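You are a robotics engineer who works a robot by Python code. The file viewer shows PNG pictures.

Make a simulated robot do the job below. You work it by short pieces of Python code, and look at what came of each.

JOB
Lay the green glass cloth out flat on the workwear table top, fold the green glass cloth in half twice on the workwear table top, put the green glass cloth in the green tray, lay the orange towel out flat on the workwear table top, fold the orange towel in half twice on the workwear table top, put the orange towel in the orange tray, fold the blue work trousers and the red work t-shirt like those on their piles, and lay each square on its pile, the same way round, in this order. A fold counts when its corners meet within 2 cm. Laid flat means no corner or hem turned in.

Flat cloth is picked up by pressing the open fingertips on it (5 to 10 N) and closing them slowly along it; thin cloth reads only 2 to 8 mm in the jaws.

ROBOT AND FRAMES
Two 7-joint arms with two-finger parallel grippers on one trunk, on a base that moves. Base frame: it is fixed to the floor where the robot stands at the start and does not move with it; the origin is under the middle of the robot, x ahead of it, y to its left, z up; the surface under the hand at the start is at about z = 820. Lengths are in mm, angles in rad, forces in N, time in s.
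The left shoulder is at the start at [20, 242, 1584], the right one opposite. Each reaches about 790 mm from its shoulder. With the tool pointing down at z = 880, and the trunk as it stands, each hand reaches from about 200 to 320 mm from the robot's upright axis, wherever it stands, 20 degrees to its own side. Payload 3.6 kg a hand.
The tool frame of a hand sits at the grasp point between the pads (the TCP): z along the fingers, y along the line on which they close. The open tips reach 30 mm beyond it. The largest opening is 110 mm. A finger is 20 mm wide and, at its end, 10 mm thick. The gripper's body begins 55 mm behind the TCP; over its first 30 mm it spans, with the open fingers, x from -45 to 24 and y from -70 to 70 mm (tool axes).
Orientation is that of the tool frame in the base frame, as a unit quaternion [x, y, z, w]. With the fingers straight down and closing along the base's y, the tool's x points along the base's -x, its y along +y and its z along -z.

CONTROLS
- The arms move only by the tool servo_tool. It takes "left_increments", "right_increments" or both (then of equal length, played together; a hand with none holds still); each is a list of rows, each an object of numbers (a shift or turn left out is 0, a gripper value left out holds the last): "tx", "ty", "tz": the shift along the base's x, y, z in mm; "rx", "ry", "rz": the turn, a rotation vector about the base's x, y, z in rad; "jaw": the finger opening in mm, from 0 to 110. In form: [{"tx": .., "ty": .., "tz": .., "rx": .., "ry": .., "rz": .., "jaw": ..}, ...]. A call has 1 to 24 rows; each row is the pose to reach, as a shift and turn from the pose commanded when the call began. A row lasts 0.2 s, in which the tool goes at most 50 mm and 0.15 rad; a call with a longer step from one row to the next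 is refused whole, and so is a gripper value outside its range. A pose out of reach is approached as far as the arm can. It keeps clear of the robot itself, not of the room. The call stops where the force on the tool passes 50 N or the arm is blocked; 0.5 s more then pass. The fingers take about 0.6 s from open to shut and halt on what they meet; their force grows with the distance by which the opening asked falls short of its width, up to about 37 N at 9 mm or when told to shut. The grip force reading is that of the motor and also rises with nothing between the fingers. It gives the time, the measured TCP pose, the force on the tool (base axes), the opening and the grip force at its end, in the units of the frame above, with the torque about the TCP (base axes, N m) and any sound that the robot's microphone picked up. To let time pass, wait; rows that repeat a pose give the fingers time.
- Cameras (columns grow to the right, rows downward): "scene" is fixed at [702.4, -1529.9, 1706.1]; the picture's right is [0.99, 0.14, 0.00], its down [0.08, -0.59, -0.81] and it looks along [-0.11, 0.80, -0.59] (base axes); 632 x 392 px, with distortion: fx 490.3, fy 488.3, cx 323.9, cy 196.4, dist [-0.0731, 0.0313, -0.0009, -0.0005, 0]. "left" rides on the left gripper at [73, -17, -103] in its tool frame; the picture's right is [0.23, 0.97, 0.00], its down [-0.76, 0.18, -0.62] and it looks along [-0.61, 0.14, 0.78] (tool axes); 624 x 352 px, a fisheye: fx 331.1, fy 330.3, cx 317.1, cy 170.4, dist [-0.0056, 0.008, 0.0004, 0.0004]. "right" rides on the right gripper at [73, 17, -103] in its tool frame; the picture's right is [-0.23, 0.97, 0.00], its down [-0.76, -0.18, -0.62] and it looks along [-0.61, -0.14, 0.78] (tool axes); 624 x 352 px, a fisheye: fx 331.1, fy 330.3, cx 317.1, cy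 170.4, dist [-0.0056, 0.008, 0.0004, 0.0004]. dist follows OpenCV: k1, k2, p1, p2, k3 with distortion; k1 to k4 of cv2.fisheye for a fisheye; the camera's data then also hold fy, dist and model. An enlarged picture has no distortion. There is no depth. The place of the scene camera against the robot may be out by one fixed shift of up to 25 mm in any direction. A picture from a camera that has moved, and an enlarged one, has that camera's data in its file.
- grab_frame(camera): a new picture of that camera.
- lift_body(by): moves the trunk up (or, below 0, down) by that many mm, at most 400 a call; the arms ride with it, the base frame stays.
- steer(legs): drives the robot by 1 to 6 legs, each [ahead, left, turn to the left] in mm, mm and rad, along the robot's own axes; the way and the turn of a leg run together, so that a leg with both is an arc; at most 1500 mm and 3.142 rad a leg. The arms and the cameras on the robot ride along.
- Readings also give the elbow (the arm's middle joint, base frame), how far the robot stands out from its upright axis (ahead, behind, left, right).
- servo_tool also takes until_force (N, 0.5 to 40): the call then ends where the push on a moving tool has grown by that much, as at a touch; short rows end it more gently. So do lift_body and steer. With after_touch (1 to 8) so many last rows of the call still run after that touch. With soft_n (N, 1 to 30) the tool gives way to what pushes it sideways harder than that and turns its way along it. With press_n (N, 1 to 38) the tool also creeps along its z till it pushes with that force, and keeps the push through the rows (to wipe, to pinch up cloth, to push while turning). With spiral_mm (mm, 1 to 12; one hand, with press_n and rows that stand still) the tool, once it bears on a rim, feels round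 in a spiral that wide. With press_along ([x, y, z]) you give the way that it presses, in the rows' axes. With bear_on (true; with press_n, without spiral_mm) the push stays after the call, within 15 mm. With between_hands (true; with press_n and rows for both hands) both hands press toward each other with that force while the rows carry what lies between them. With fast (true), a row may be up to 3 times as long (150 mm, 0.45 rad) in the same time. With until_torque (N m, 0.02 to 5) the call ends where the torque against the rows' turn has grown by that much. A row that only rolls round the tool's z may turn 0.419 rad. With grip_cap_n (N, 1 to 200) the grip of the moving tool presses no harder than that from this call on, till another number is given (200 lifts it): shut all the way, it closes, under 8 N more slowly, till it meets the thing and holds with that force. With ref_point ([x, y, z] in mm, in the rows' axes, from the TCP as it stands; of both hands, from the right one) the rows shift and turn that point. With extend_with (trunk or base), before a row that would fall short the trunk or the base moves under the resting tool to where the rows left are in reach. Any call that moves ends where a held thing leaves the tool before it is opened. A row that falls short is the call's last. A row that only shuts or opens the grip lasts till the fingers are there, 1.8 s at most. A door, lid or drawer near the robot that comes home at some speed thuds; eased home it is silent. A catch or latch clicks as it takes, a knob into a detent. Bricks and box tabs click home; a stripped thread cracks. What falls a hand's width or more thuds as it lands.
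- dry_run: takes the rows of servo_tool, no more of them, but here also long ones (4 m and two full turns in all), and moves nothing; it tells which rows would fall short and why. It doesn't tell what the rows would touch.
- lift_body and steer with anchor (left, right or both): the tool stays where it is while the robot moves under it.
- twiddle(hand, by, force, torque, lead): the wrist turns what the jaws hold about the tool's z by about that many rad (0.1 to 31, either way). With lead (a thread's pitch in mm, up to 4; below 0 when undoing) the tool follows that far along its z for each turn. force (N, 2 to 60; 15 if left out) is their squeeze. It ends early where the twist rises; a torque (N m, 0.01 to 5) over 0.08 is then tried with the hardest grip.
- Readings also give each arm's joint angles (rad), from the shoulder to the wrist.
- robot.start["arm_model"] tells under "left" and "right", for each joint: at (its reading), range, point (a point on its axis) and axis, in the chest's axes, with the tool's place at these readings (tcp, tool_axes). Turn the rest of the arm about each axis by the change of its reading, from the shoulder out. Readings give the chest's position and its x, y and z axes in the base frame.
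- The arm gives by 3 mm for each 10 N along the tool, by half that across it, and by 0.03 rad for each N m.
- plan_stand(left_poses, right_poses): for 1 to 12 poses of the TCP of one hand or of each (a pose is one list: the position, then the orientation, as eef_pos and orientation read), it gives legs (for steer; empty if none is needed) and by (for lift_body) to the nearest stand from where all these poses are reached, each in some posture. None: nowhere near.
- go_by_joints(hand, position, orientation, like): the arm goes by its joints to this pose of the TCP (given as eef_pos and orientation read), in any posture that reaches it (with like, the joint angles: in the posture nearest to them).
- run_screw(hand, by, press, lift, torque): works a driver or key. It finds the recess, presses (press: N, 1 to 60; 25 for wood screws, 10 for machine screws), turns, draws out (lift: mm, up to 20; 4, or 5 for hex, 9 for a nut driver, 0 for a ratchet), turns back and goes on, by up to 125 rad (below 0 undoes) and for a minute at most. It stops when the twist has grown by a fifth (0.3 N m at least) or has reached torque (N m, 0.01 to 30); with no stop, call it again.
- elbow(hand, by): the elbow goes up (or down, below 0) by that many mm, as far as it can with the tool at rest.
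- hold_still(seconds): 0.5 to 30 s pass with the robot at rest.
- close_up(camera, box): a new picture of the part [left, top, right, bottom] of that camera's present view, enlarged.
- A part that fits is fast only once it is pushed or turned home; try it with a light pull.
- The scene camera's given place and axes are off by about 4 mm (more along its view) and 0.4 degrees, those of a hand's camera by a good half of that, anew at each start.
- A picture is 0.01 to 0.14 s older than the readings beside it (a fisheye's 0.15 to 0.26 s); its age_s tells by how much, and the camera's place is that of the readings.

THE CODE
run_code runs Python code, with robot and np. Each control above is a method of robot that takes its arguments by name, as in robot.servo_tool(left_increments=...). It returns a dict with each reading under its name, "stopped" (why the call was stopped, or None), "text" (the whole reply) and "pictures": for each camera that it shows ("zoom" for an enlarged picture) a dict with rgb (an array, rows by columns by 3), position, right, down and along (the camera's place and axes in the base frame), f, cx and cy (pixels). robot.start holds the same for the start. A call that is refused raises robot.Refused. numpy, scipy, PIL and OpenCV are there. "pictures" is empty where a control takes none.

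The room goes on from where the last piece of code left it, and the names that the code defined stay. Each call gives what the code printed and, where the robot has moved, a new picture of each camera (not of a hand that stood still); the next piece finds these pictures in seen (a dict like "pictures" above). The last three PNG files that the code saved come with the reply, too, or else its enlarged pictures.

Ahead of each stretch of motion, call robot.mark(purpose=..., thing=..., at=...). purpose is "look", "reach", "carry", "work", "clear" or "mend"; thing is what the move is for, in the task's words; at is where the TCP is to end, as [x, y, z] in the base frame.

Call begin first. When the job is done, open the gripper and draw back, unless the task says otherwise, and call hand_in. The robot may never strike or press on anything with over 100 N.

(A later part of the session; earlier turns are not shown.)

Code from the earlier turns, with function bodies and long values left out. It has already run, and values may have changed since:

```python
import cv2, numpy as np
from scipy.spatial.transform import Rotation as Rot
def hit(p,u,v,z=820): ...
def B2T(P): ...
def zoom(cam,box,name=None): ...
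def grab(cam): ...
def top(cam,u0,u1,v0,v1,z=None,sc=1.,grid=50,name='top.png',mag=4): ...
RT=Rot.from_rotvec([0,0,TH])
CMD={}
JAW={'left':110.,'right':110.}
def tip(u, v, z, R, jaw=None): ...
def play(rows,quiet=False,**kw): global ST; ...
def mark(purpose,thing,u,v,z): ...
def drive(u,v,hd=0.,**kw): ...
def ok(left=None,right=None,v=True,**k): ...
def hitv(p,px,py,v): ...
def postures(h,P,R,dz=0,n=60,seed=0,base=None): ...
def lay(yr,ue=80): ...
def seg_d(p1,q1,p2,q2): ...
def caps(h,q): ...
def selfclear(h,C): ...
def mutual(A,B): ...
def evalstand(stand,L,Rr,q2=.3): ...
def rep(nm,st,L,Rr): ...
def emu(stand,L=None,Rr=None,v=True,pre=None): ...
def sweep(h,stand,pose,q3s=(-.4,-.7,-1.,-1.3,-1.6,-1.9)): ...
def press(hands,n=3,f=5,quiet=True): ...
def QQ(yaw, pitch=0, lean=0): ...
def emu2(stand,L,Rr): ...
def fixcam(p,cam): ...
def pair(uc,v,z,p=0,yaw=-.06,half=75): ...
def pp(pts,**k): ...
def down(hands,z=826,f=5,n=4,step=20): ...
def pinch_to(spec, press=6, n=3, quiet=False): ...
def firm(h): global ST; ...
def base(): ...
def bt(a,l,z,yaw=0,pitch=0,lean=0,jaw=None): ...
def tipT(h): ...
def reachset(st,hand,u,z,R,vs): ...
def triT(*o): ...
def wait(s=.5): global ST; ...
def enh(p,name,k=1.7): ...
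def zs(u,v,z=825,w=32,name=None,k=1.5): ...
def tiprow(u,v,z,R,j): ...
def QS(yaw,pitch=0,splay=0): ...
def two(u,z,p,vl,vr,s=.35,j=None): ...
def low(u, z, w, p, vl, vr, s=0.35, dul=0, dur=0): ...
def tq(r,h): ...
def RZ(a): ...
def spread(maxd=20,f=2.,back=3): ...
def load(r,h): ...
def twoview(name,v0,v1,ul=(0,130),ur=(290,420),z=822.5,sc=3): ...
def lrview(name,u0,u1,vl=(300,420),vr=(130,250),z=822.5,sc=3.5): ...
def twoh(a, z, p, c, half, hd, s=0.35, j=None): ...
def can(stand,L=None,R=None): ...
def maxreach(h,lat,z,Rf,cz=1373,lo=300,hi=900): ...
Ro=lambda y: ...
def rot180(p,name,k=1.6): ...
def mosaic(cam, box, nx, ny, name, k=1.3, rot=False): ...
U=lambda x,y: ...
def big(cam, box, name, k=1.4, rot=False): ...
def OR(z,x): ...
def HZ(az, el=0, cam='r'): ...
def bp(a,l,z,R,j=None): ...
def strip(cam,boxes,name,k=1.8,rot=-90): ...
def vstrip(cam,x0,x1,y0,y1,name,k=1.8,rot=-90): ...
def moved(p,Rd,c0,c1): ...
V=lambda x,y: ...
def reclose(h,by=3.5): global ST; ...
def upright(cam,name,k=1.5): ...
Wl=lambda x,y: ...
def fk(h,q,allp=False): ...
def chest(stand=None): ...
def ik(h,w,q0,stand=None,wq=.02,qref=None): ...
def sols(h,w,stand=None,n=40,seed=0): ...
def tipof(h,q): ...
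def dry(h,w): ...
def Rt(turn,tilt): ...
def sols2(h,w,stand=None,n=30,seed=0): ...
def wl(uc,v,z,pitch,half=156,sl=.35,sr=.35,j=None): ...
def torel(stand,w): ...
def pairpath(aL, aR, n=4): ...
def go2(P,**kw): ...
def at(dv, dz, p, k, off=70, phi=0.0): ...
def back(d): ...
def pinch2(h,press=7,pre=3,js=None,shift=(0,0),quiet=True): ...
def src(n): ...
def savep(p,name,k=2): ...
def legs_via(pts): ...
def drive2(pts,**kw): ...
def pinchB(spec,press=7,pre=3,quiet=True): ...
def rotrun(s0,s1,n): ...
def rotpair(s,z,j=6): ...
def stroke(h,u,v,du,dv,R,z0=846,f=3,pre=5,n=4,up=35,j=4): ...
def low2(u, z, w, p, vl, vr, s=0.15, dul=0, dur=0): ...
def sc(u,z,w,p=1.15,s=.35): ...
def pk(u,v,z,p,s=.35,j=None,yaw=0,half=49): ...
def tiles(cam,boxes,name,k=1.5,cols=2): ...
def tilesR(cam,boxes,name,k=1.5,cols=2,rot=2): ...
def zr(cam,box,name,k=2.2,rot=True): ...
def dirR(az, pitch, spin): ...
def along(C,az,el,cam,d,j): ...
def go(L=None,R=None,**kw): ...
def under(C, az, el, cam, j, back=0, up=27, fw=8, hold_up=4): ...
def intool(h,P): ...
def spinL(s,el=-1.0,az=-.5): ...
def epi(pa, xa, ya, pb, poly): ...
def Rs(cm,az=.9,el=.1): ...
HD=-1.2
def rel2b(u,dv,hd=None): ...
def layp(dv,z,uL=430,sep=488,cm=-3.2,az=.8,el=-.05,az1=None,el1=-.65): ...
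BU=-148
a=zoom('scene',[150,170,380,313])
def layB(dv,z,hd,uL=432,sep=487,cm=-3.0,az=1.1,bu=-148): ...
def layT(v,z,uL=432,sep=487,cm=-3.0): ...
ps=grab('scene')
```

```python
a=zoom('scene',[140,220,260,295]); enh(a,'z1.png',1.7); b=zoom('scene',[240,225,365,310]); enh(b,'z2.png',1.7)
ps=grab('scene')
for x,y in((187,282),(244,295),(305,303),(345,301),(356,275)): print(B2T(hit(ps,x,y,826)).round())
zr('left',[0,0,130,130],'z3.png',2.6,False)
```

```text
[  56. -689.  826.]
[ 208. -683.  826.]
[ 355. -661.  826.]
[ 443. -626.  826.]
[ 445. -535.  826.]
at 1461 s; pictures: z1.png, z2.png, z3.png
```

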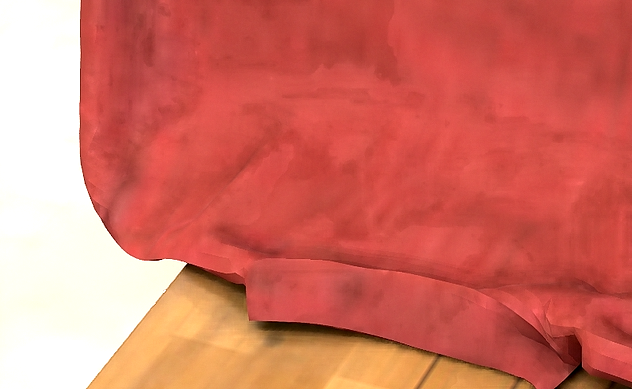

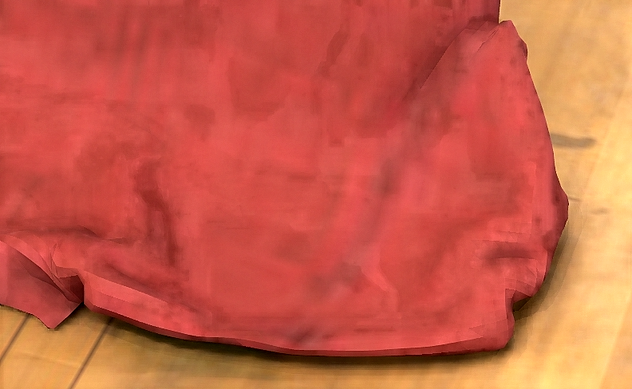

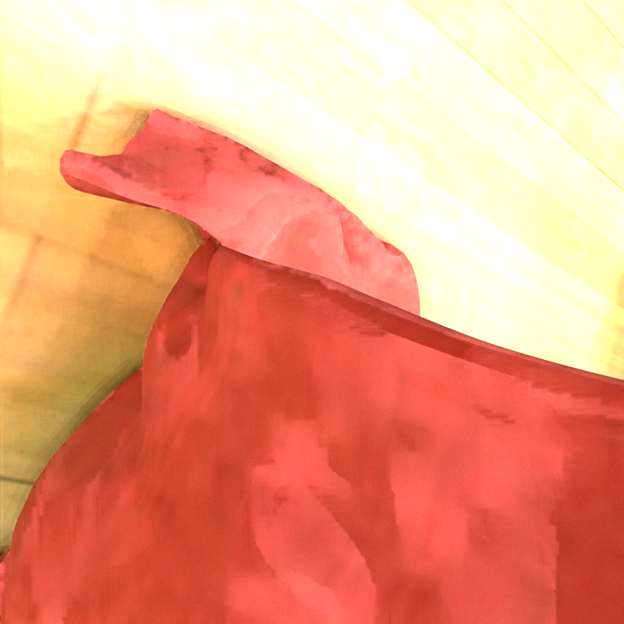

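```python
r=drive(BU,base()[1]+215,HD,anchor='both')
bv=base()[1]
r=go2([layT(bv-372,1112)],step=40,hold=1)
ps=grab('scene'); savep(ps,'z1.png',2)
```

```text
L T [ 415.9 -474.  1355.4] ypr [-2.52  0.    1.1 ] F [-1.2 -0.7 -1.6] w 2.6 gf 37.3 elb [ 287.  -69. 1337.]
R T [ -81.5 -498.4 1328.6] ypr [-2.9  -1.25  0.45] F [ 1.3  0.8 -1.1] w 2.4 gf 37.7 elb [-492. -287. 1393.]
base [-146.1  112.7] -1.194 chest z 1379.0 t 1465.8 stopped None
  > stops so far: 1
L T [ 418.1 -243.  1129.6] ypr [-2.52  0.    0.92] F [-2.  -0.4  0. ] w 2.6 gf 37.4 elb [ 366.  172. 1240.]
R T [ -79.  -266.2 1116.1] ypr [ 3.09 -1.07  0.26] F [ 2.  -0.  -0.3] w 2.4 gf 36.9 elb [-448. -306. 1377.]
base [-146.1  112.6] -1.194 chest z 1378.0 t 1468.9 stopped None
  > left joints allow a turn about the tool's z of: [3.142, -4.363] | right joints allow a turn about the tool's z of: [1.92, -4.712] | stops so far: 1
at 1469 s; pictures: scene, right, left, z1.png
```

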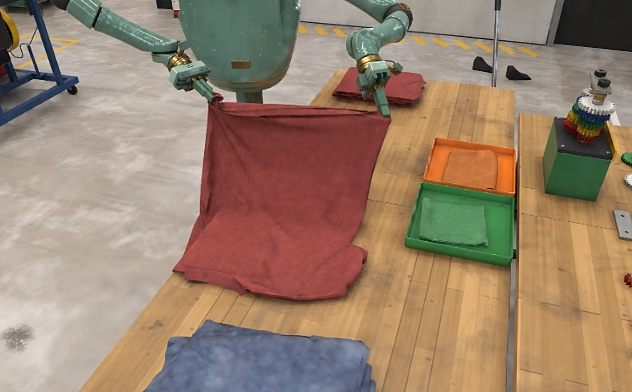

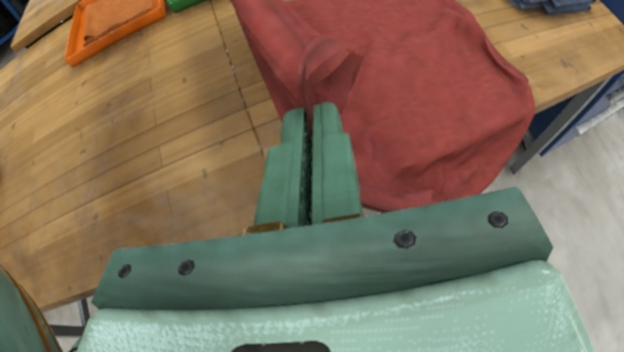

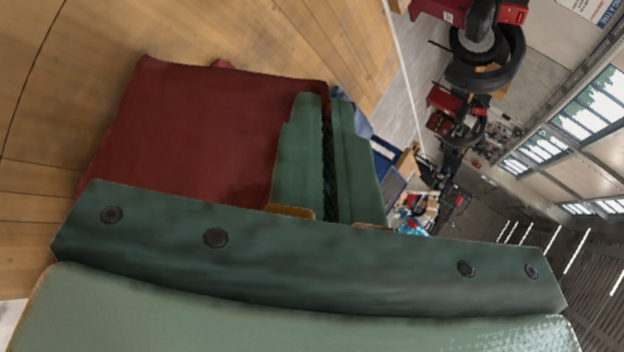

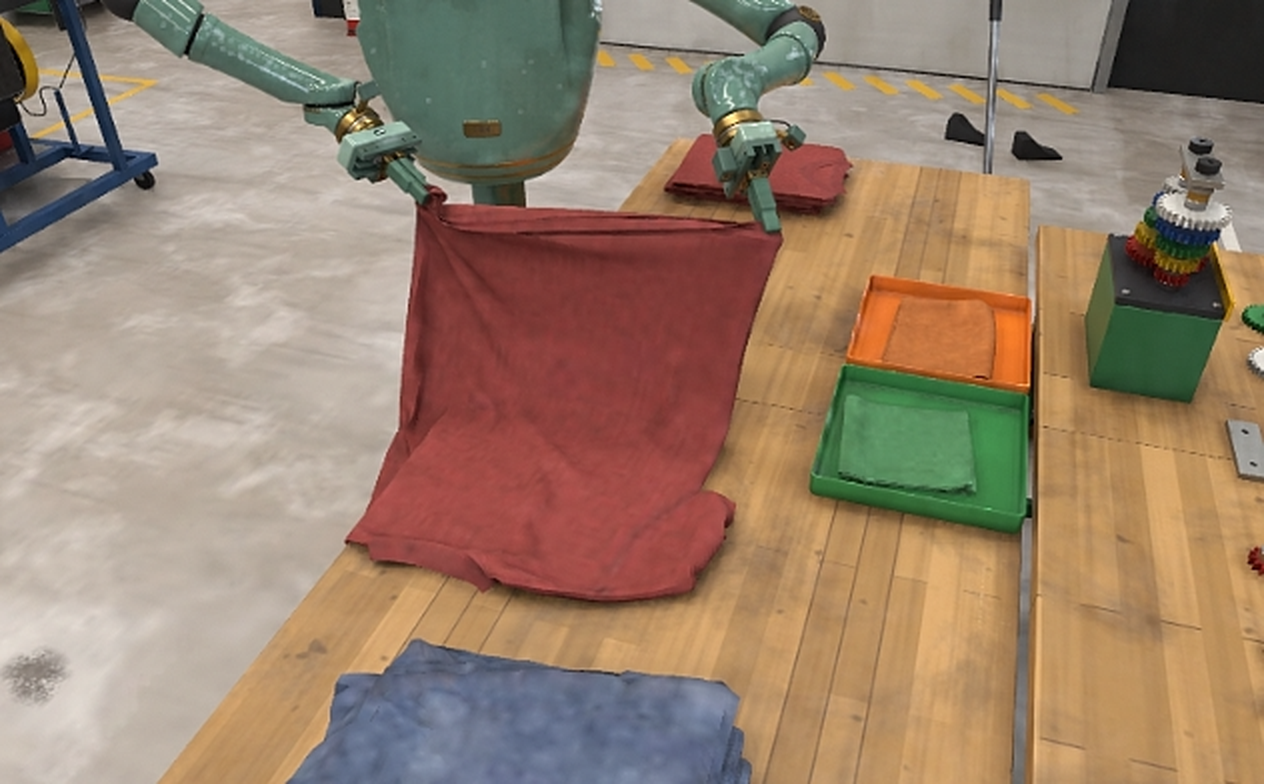

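```python
r=drive(BU,base()[1]+205,HD,anchor='both')
def layE(v,z,uL,dvr):
    a,b=layT(v,z,uL); return a,(b[0]+RT.apply([0,dvr,0]),b[1],None)
bv=base()[1]; print(bv)
r=go2([layE(-110,950,438,6),layE(-10,858,444,12),layE(22,838,446,14)],step=35,hold=2)
ps=grab('scene'); savep(ps,'z1.png',2)
top('scene',-100,650,-780,150,z=826,sc=1.0,grid=50,name='z2.png');
```

```text
L T [ 419.2 -241.8 1127.7] ypr [-2.51  0.    0.92] F [-1.7  0.3 -0.6] w 2.6 gf 37.2 elb [ 280.  166. 1247.]
R T [ -77.6 -267.6 1114.5] ypr [ 3.09 -1.07  0.25] F [ 0.7 -0.3 -1.3] w 2.4 gf 36.8 elb [-467.  -92. 1338.]
base [-147.4  317.3] -1.203 chest z 1378.7 t 1474.6 stopped None
  > stops so far: 1
317.3021606092356
L T [434.4  36.9 861.4] ypr [-2.53  0.    0.72] F [-1.4 -1.5  0.1] w 2.6 gf 37.1 elb [ 316.  377. 1162.]
R T [-60.6  22.1 859.2] ypr [ 2.86 -0.86  0.17] F [ 0.9  0.5 -0.6] w 2.4 gf 36.4 elb [-383.  -25. 1160.]
base [-147.4  317.3] -1.203 chest z 1378.6 t 1478.1 stopped None
  > left joints allow a turn about the tool's z of: [4.189, -6.283] | right joints allow a turn about the tool's z of: [2.967, -4.712] | stops so far: 1
at 1479 s; pictures: scene, right, left, z1.png, z2.png
```

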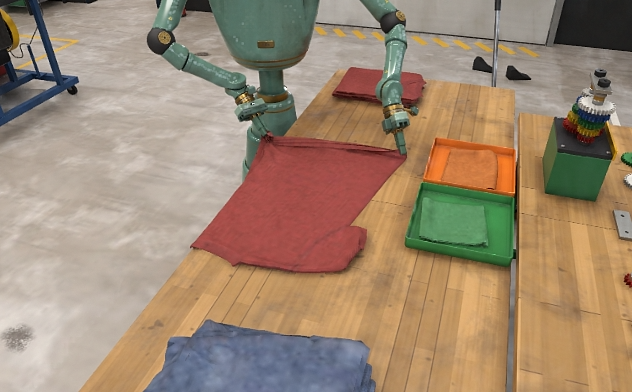

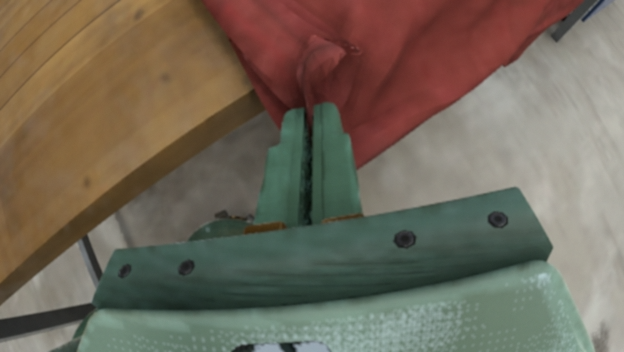

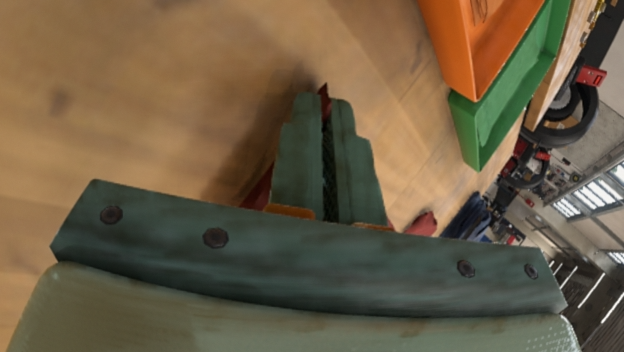

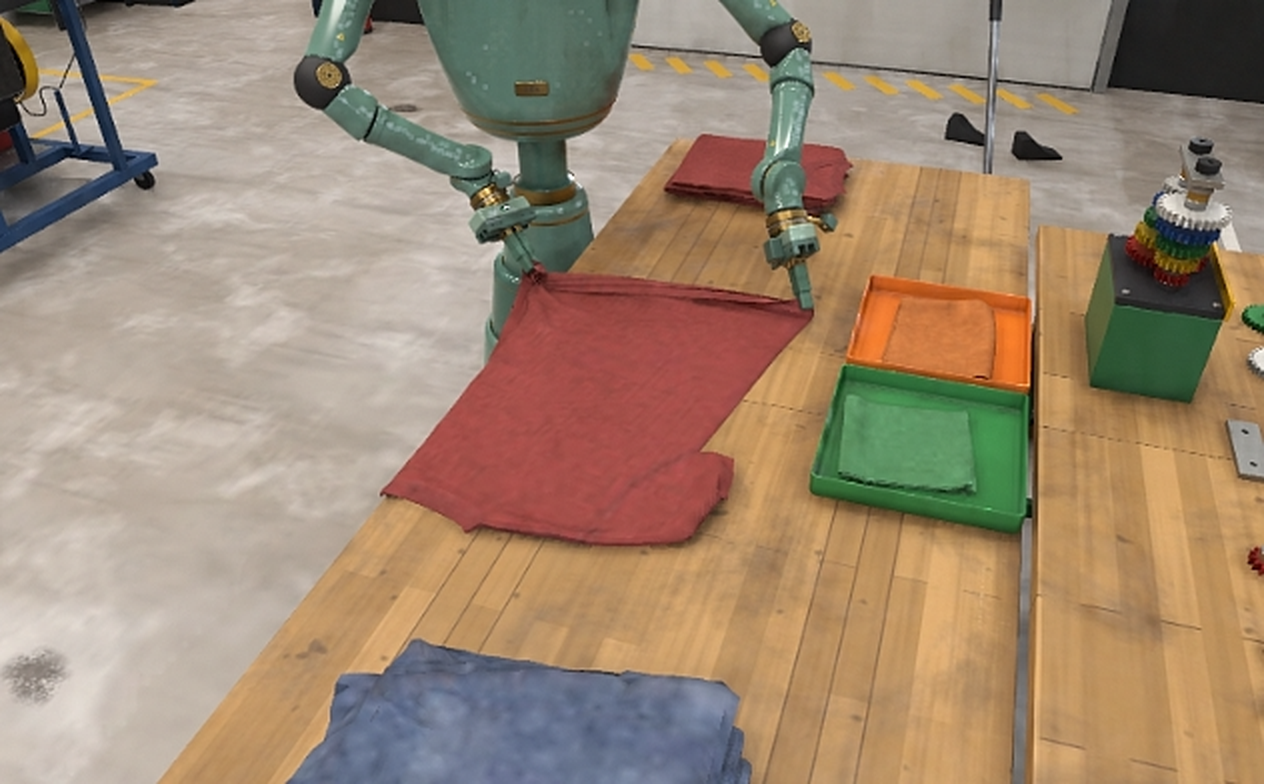

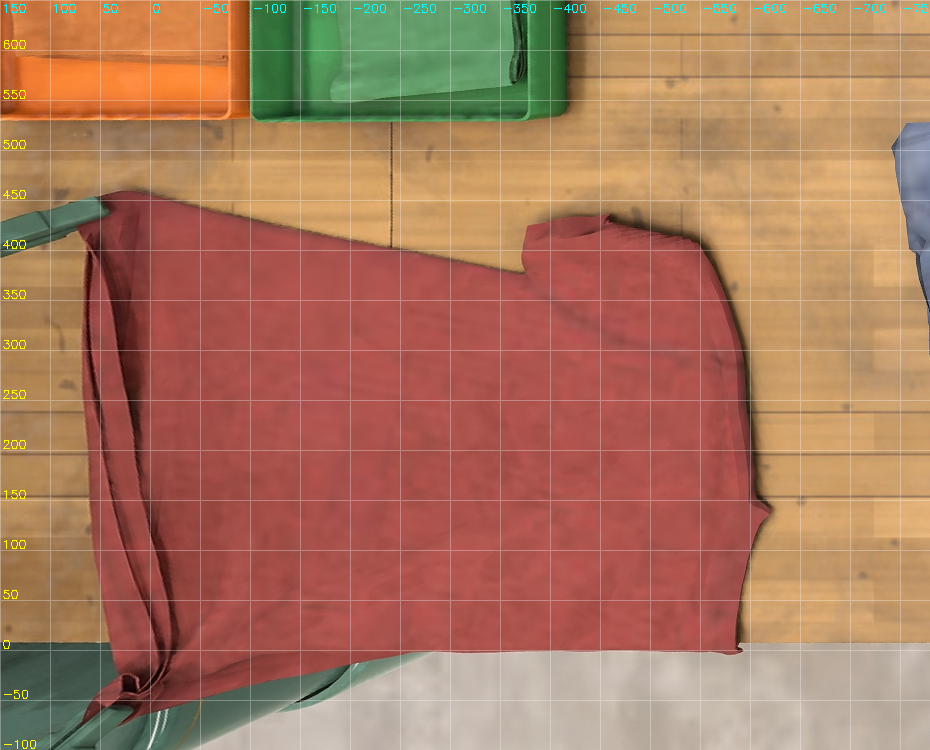

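```python
Rr=CMD['right'][1]
r=go(None,[tip(-42,0,805,Rr),tip(-32,-5,785,Rr)],step=20,hold=4)
a=zoom('scene',[170,120,380,280]); enh(a,'z1.png',1.6)
top('scene',-100,650,-780,150,z=826,sc=1.0,grid=50,name='z2.png'); pr=grab('right'); savep(pr,'z3.png',2)
```

```text
L T [432.3  38.4 861.8] ypr [-2.53  0.01  0.72] F [-3.2 -0.7 -0.4] w 2.6 gf 37.0 elb [ 317.  378. 1163.]
R T [-51.9   7.3 807.7] ypr [ 2.86 -0.87  0.17] F [2.3 0.7 6.2] w 2.4 gf 37.0 elb [-361.   -2. 1140.]
base [-147.4  317.3] -1.203 chest z 1378.6 t 1480.7 stopped None
  > right joints allow a turn about the tool's z of: [2.793, -4.887] | stops so far: 1
at 1481 s; pictures: scene, right, z1.png, z2.png, z3.png
```

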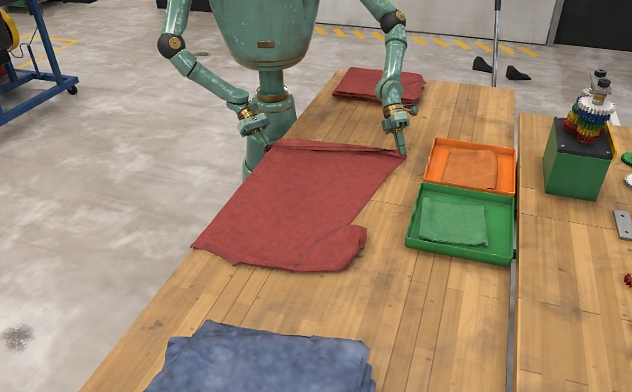

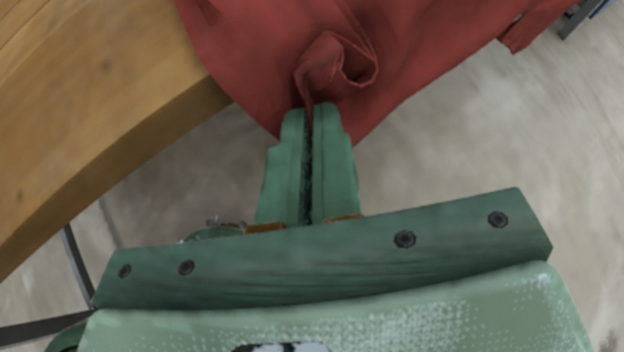

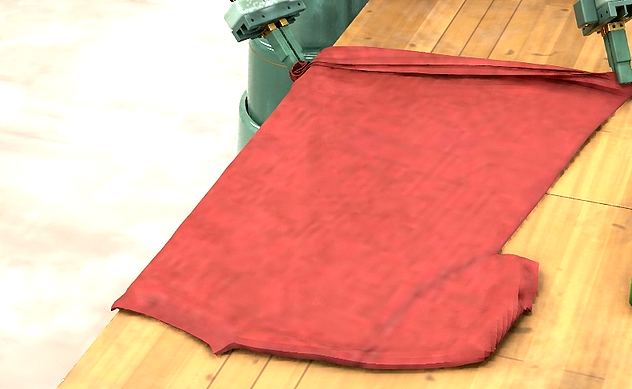

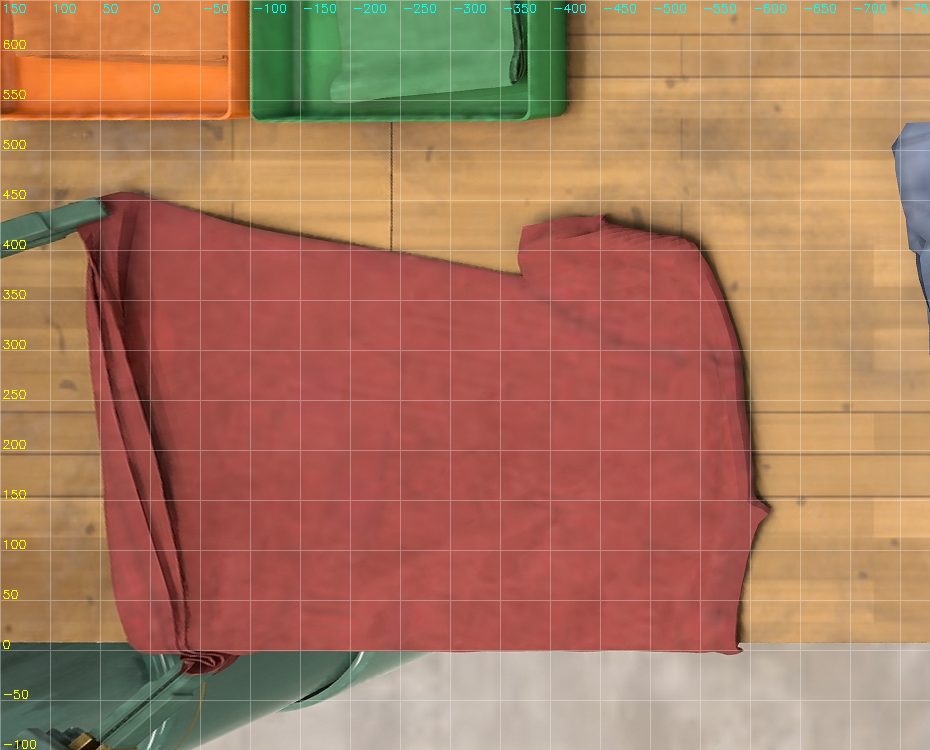

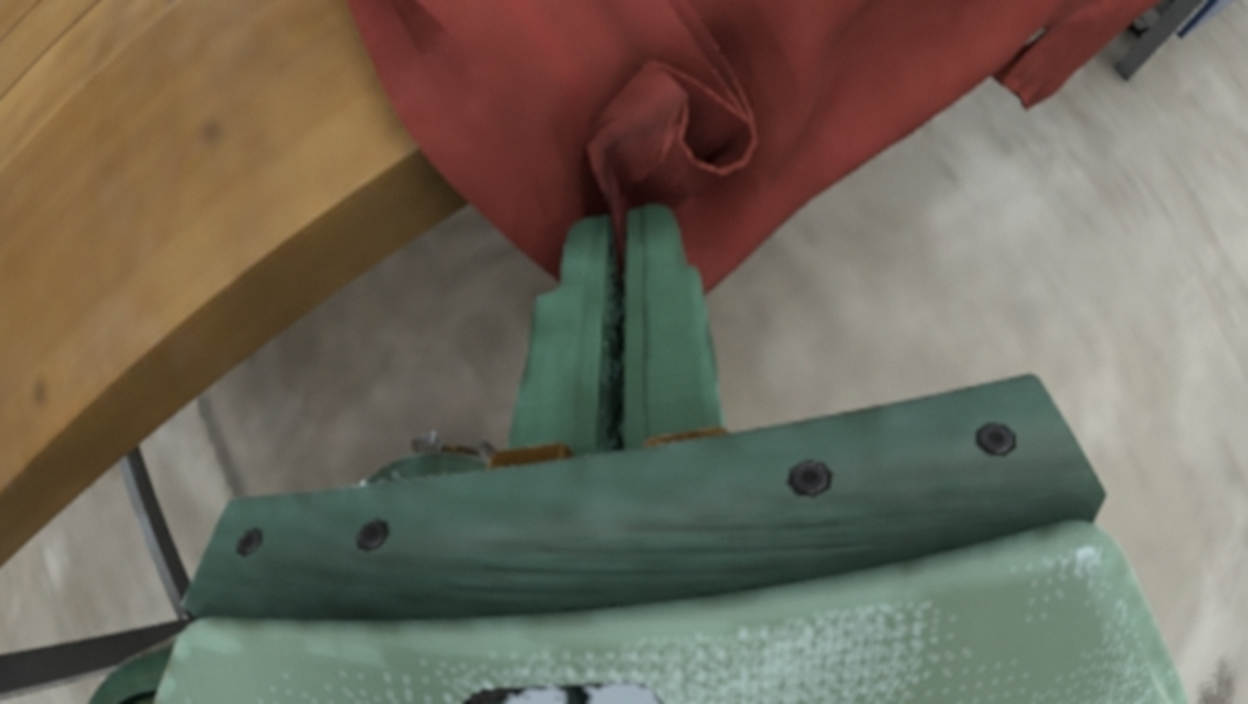

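```python
mark('clear','red work t-shirt',-90,40,880)
r=go(None,[tip(-32,-3,800,Rr)],step=20,quiet=True)
r=robot.servo_tool(right_increments=[{'jaw':24}]); ST=r; JAW['right']=24.
r=go(None,[tip(-62,20,822,Rr),tip(-85,25,880,Rr)],step=30,hold=4)
a=zoom('scene',[170,120,380,280]); enh(a,'z1.png',1.6)
top('scene',-100,650,-780,150,z=826,sc=1.0,grid=50,name='z2.png'); pr=grab('right'); savep(pr,'z3.png',2)
```

```text
L T [433.2  37.7 862.3] ypr [-2.53  0.    0.72] F [-0.4 -0.3 -0.1] w 2.6 gf 37.2 elb [ 316.  379. 1166.]
R T [-104.4   37.4  902.6] ypr [ 2.86 -0.86  0.17] F [-0.   0.8 -0.4] w 23.6 gf 0.0 elb [-430.  -30. 1184.]
base [-147.4  317.3] -1.203 chest z 1378.3 t 1485.2 stopped None
  > right joints allow a turn about the tool's z of: [2.967, -4.538] | stops so far: 1
at 1485 s; pictures: scene, right, z1.png, z2.png, z3.png
```

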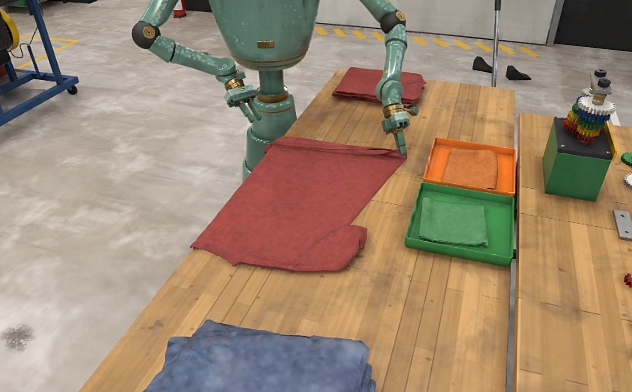

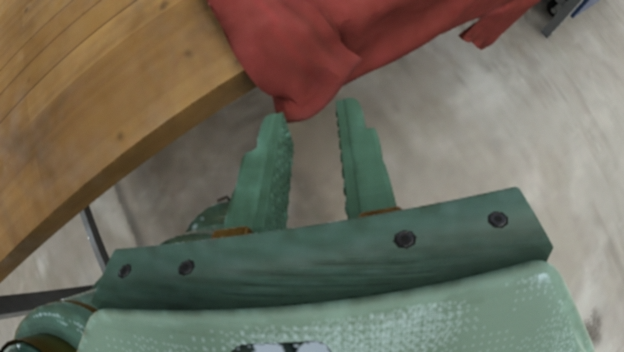

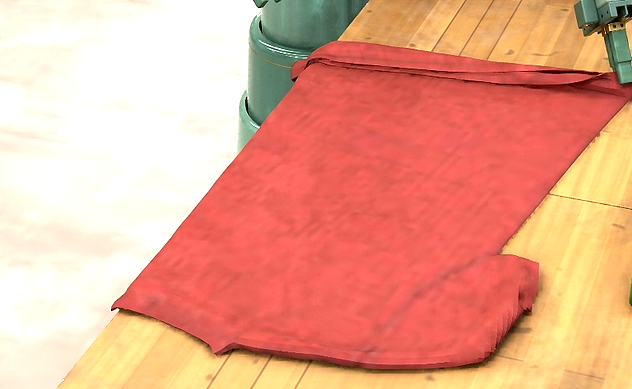

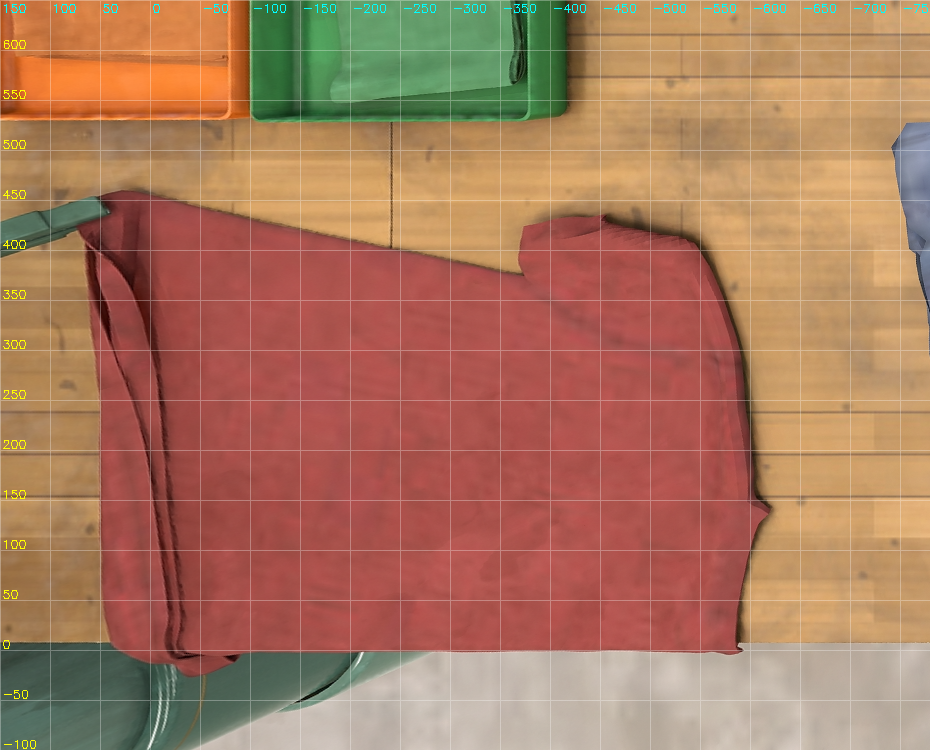

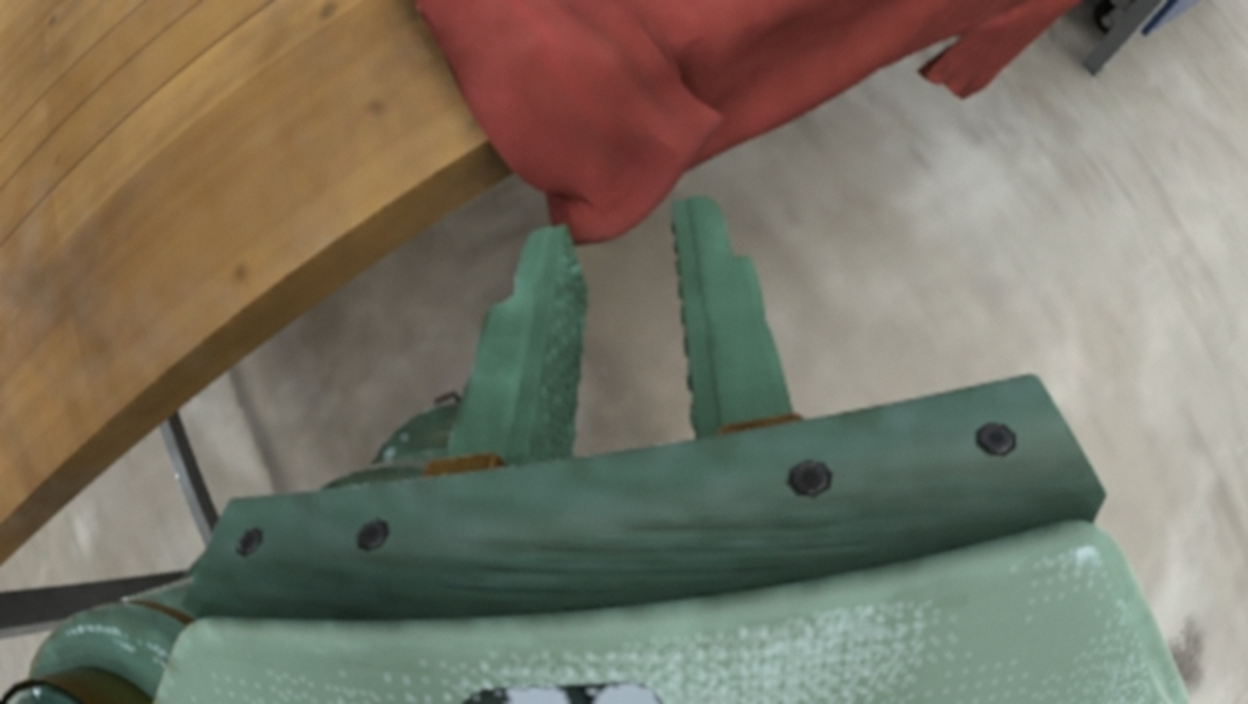

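```python
k1=zr('right',[250,0,400,150],'z1.png',2.6,False); k2=zoom('scene',[250,130,310,168]); enh(k2,'z2.png',1.8)
```

```text
at 1485 s; pictures: z1.png, z2.png
```

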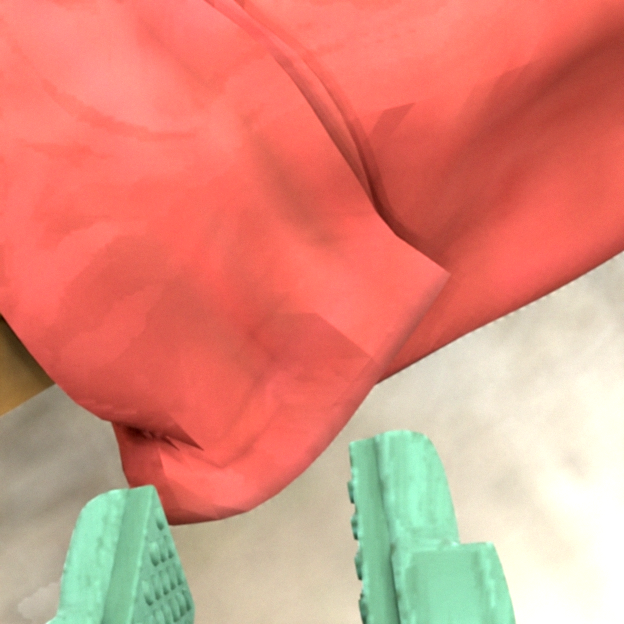

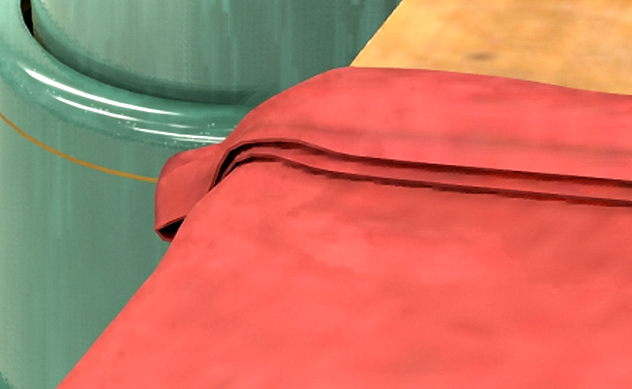

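```python
print(triT((k2,160,236),(k1,450,275)))
print(triT((k2,215,185),(k1,378,215)),triT((k2,170,158),(k1,235,515)),triT((k2,256,142),(k1,310,100)))
```

```text
(array([-29.5, -47.7, 798.7]), array([0.5, 0.5]))
(array([-15.1, -36. , 814.1]), array([3., 3.])) (array([-50.6,  15.7, 792.4]), array([2.9, 2.9])) (array([  1.3, -32.4, 832.2]), array([1.8, 1.8]))
at 1485 s; pictures: none, as the robot has not moved
```

```python
def flapw():
    return [tip(-95,-30,850,HZ(0,-.45,-2.2),36),tip(-62,-38,808,HZ(.1,-.3,'l'),36),tip(-17,-36,803,HZ(.1,-.3,'l'),36)],[tip(-35,-15,850,HZ(.1,-.3,-.9)),tip(-40,45,885,HZ(.1,-.3,0)),tip(-40,95,855,HZ(.1,-.3,.8)),tip(-38,112,832,HZ(.1,-.3,1.3))]
w1,w2=flapw(); print(ok(None,w1),ok(None,w1+w2))
print(can((-148,400,-1.2,1378),[tip(446,22,838,CMD['left'][1])]*7,w1+w2))
```

```text
24 rows: right hand would fall short: row 18, 19, 20, 21, 22 (row 18: joint 5, 7 at its end (1 is at the shoulder); short by 2.0 mm and 0.977 rad; another posture of the arm reaches the last pose; with extend_with the robot looks for a place from which the rows are in reach)
True False
False
at 1485 s; pictures: scene
```

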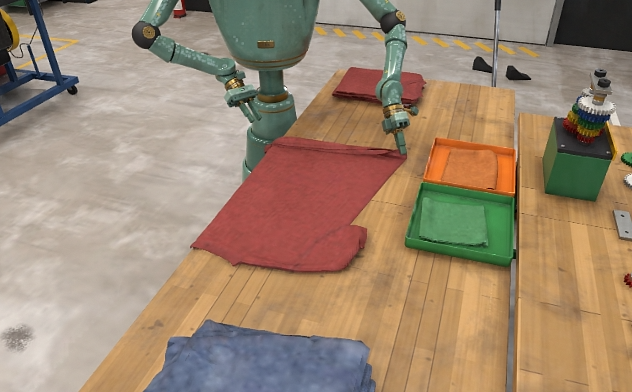

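```python
print(ST['right_joint angles'])
for el in (-.3,-.5):
  for az in (.1,-.15,.35):
    out=[]
    for ce in (-.8,-.3,.2,.8):
        w1=[tip(-95,-30,850,HZ(az-.1,-.5,-2.2),36),tip(-62,-38,812,HZ(az,el,'l'),36),tip(-17,-36,803,HZ(az,el,'l'),36)]
        w2=[tip(-35,-15,850,HZ(az,el,-1.57+(ce+1.57)*.25)),tip(-40,45,885,HZ(az,el,-1.57+(ce+1.57)*.55)),tip(-40,95,855,HZ(az,el,-1.57+(ce+1.57)*.85)),tip(-38,112,832,HZ(az,el,ce))]
        out.append(int(ok(None,w1+w2,v=False)))
    print(el,az,out)
```

```text
[0.869, 0.565, -2.164, 1.939, 2.299, 1.145, 1.279]
-0.3 0.1 [1, 1, 0, 0]
-0.3 -0.15 [0, 1, 0, 0]
-0.3 0.35 [0, 0, 0, 0]
-0.5 0.1 [1, 1, 0, 0]
-0.5 -0.15 [1, 1, 0, 0]
-0.5 0.35 [1, 0, 0, 0]
at 1485 s; pictures: scene
```

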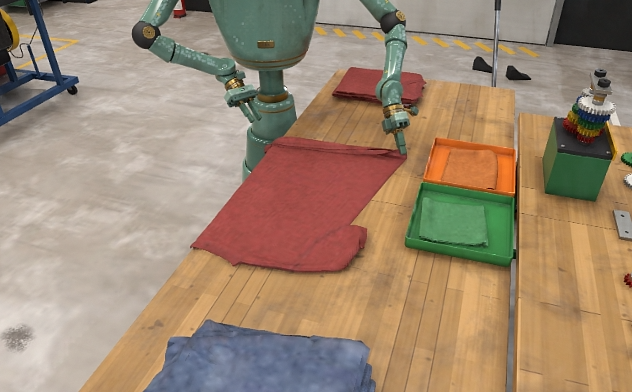

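```python
az,el=.1,-.35
w1=[tip(-98,-30,850,HZ(0,-.5,-2.2),36),tip(-66,-38,812,HZ(az,el,'l'),36),tip(-19,-35,803,HZ(az,el,'l'),36)]
mark('reach','red work t-shirt',-19,-35,803)
r=go(None,w1,hold=4,step=30)
k1=zr('right',[210,20,410,220],'z1.png',2.4,False); k2=zoom('scene',[225,125,305,175]); enh(k2,'z2.png',1.8)
```

```text
L T [433.1  37.7 862.3] ypr [-2.53  0.    0.72] F [-1.1 -2.3  0. ] w 2.6 gf 37.0 elb [ 315.  376. 1161.]
R T [-47.2 -37.6 813.2] ypr [-1.47  0.    1.22] F [-0.6 -0.1  0.2] w 35.8 gf 0.1 elb [-341.    4. 1137.]
base [-147.4  317.3] -1.203 chest z 1379.0 t 1489.3 stopped None
  > right joints allow a turn about the tool's z of: [1.571, -5.061] | stops so far: 1
at 1489 s; pictures: scene, right, z1.png, z2.png
```

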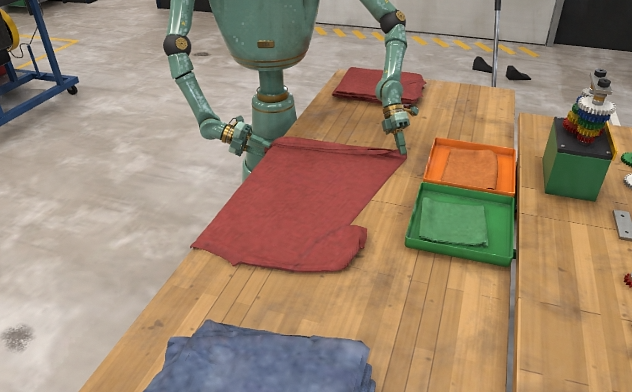

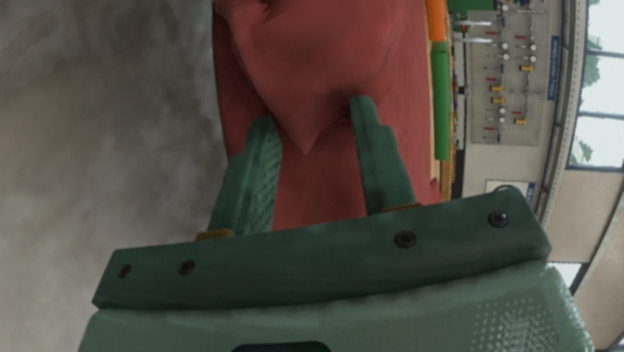

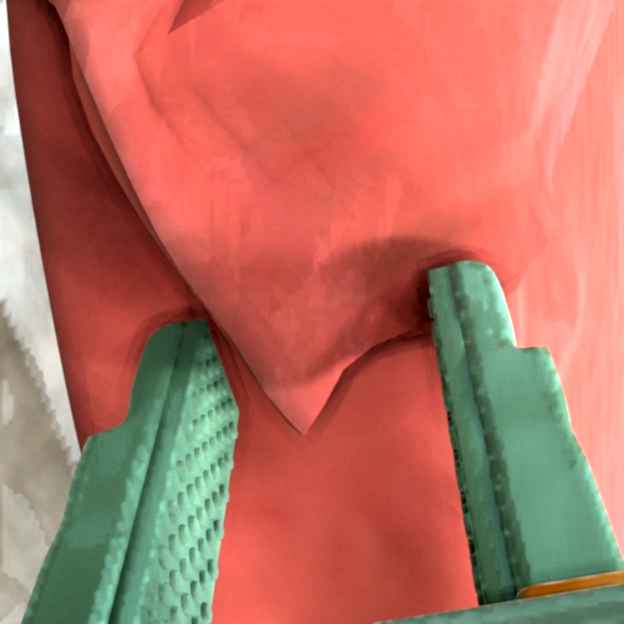

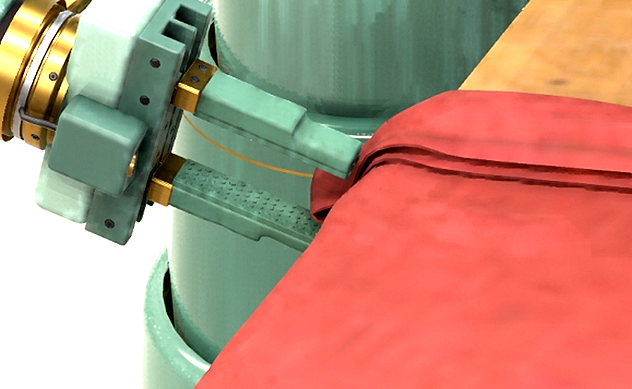

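```python
p,Rr=CMD['right']; sh=RT.apply([1,-4,7.])
r=play({'right':[(p+sh*(1-j/36),Rr,float(j)) for j in (26,14,0,0,0)]})
k1=zr('right',[210,20,410,220],'z1.png',2.4,False)
if ST['right_grip_width']>.8:
    ce=-.3; mark('work','red work t-shirt',-38,112,832)
    w2=[tip(-35,-15,850,HZ(az,el,-1.57+(ce+1.57)*.25)),tip(-36,45,880,HZ(az,el,-1.57+(ce+1.57)*.55))]
    r=go(None,w2,step=30,hold=2)
    a=zoom('scene',[220,110,420,234]); enh(a,'z2.png',1.6)
```

```text
L T [433.2  37.7 862.2] ypr [-2.53  0.    0.72] F [-0.8 -0.7 -0.2] w 2.6 gf 37.6 elb [ 315.  376. 1161.]
R T [-46.8 -41.9 821.1] ypr [-1.47  0.    1.22] F [-0.5 -0.5  0. ] w 2.6 gf 36.9 elb [-345.   -6. 1144.]
base [-147.4  317.3] -1.203 chest z 1379.0 t 1490.4 stopped None
  > right joints allow a turn about the tool's z of: [1.571, -5.236] | stops so far: 1
L T [433.4  37.7 862. ] ypr [-2.53  0.    0.72] F [ 0.1  0.1 -0.2] w 2.6 gf 36.7 elb [ 315.  376. 1161.]
R T [-63.7  44.4 892.8] ypr [-1.19  0.65  1.13] F [-0.  -0.4 -0.3] w 2.6 gf 37.1 elb [-461.   14. 1144.]
base [-147.4  317.2] -1.203 chest z 1379.0 t 1492.1 stopped None
  > right joints allow a turn about the tool's z of: [2.793, -5.061] | stops so far: 1
at 1492 s; pictures: scene, right, z1.png, z2.png
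```

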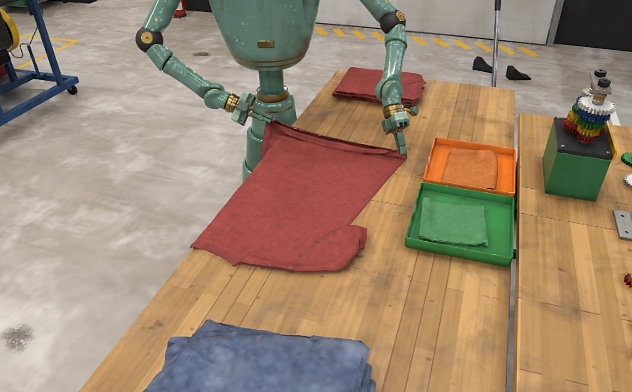

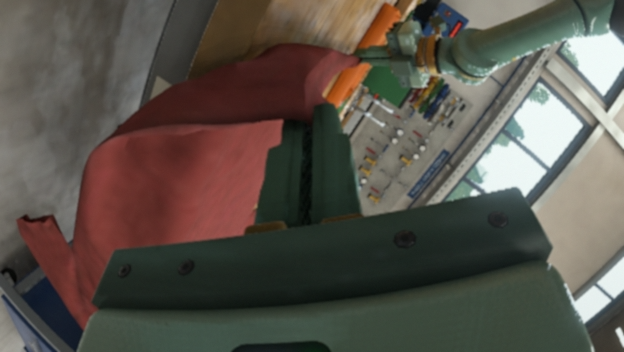

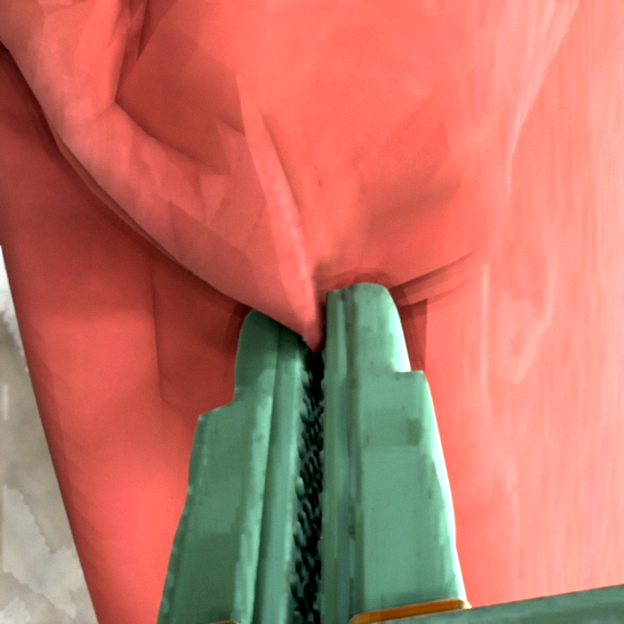

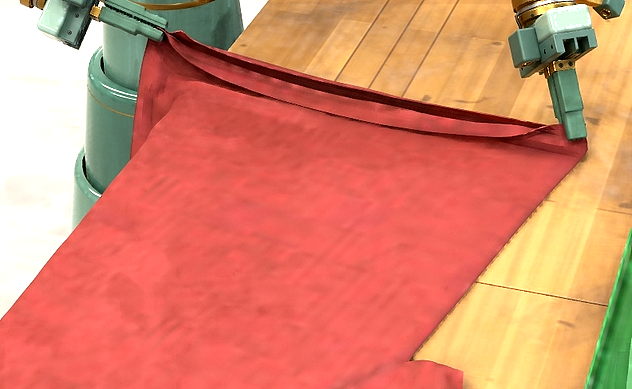

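```python
w3=[tip(-44,95,858,HZ(az,el,-1.57+(ce+1.57)*.85)),tip(-44,118,832,HZ(az,el,ce))]
r=go(None,w3,step=28,hold=3)
a=zoom('scene',[220,110,420,234]); enh(a,'z1.png',1.6)
top('scene',-100,650,-720,210,z=826,sc=1.0,grid=50,name='z2.png');
```

```text
L T [433.1  37.8 862. ] ypr [-2.53  0.    0.72] F [-1.8 -0.5 -0.4] w 2.6 gf 36.9 elb [ 315.  376. 1161.]
R T [-71.7 114.7 845.3] ypr [-0.63  1.11  0.68] F [ 1.4 -0.8  0.6] w 2.6 gf 36.9 elb [-465.   80. 1107.]
base [-147.4  317.3] -1.203 chest z 1379.0 t 1494.2 stopped None
  > right joints allow a turn about the tool's z of: [3.491, -4.189] | stops so far: 1
at 1495 s; pictures: scene, right, z1.png, z2.png
```

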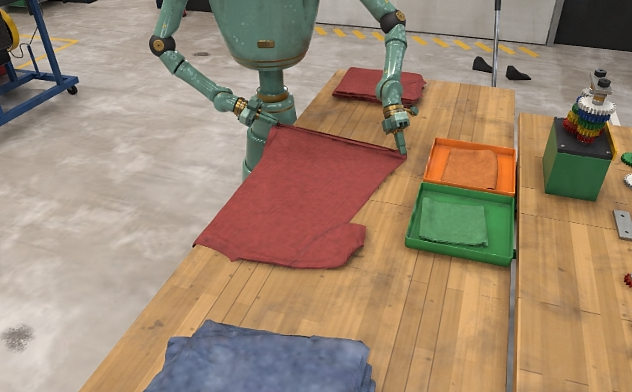

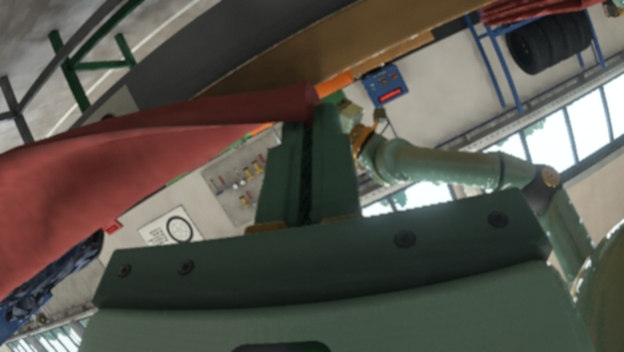

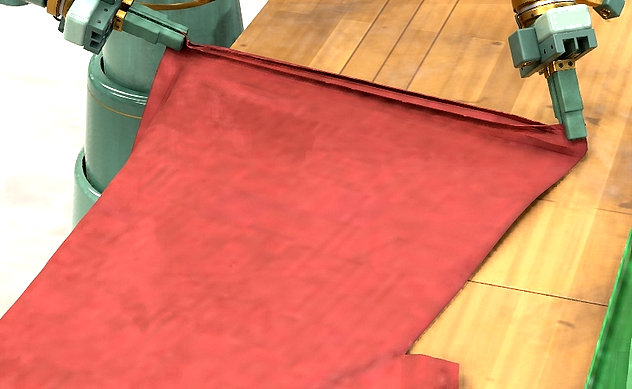

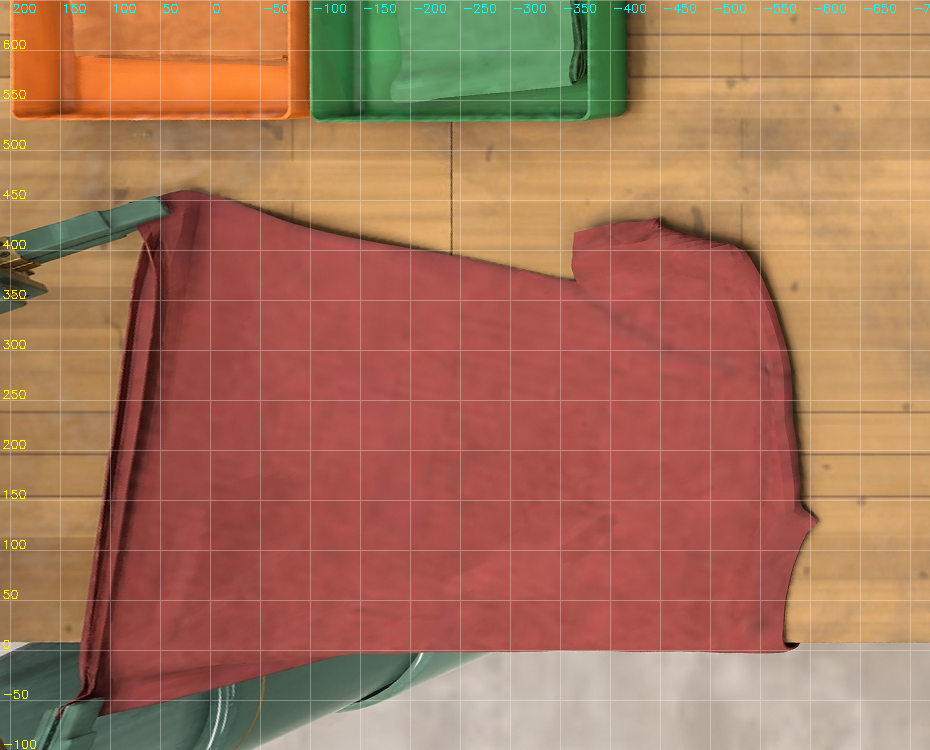

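```python
mark('clear','red work t-shirt',-150,-50,1000)
Rr=CMD['right'][1]
r=go(None,[tip(-40,114,822,Rr)],quiet=True)
r=robot.servo_tool(right_increments=[{'jaw':26}]); ST=r; JAW['right']=26.
RLf=HZ(-.2,-.75,-2.7)
Rw=[tip(-75,112,835,Rr),bp(350,-120,930,HZ(.5,-.8,-.1),40),bp(420,-250,1000,QQ(0,.5),50)]
Lw=[tip(444,22,845,CMD['left'][1]),tip(432,22,868,HZ(-.55,-.8,-2.1)),tip(415,22,885,RLf)]
print(ok(Lw,Rw))
for st in((-235,150,-.75,1378),(-235,-100,-.2,1378),(-200,-270,.15,1378),(-142,-270,.2,1378)):
    print(st,can(st,[tip(415,22,885,RLf)],None))
```

```text
True
(-235, 150, -0.75, 1378) True
(-235, -100, -0.2, 1378) True
(-200, -270, 0.15, 1378) True
(-142, -270, 0.2, 1378) True
at 1498 s; pictures: scene, right
```

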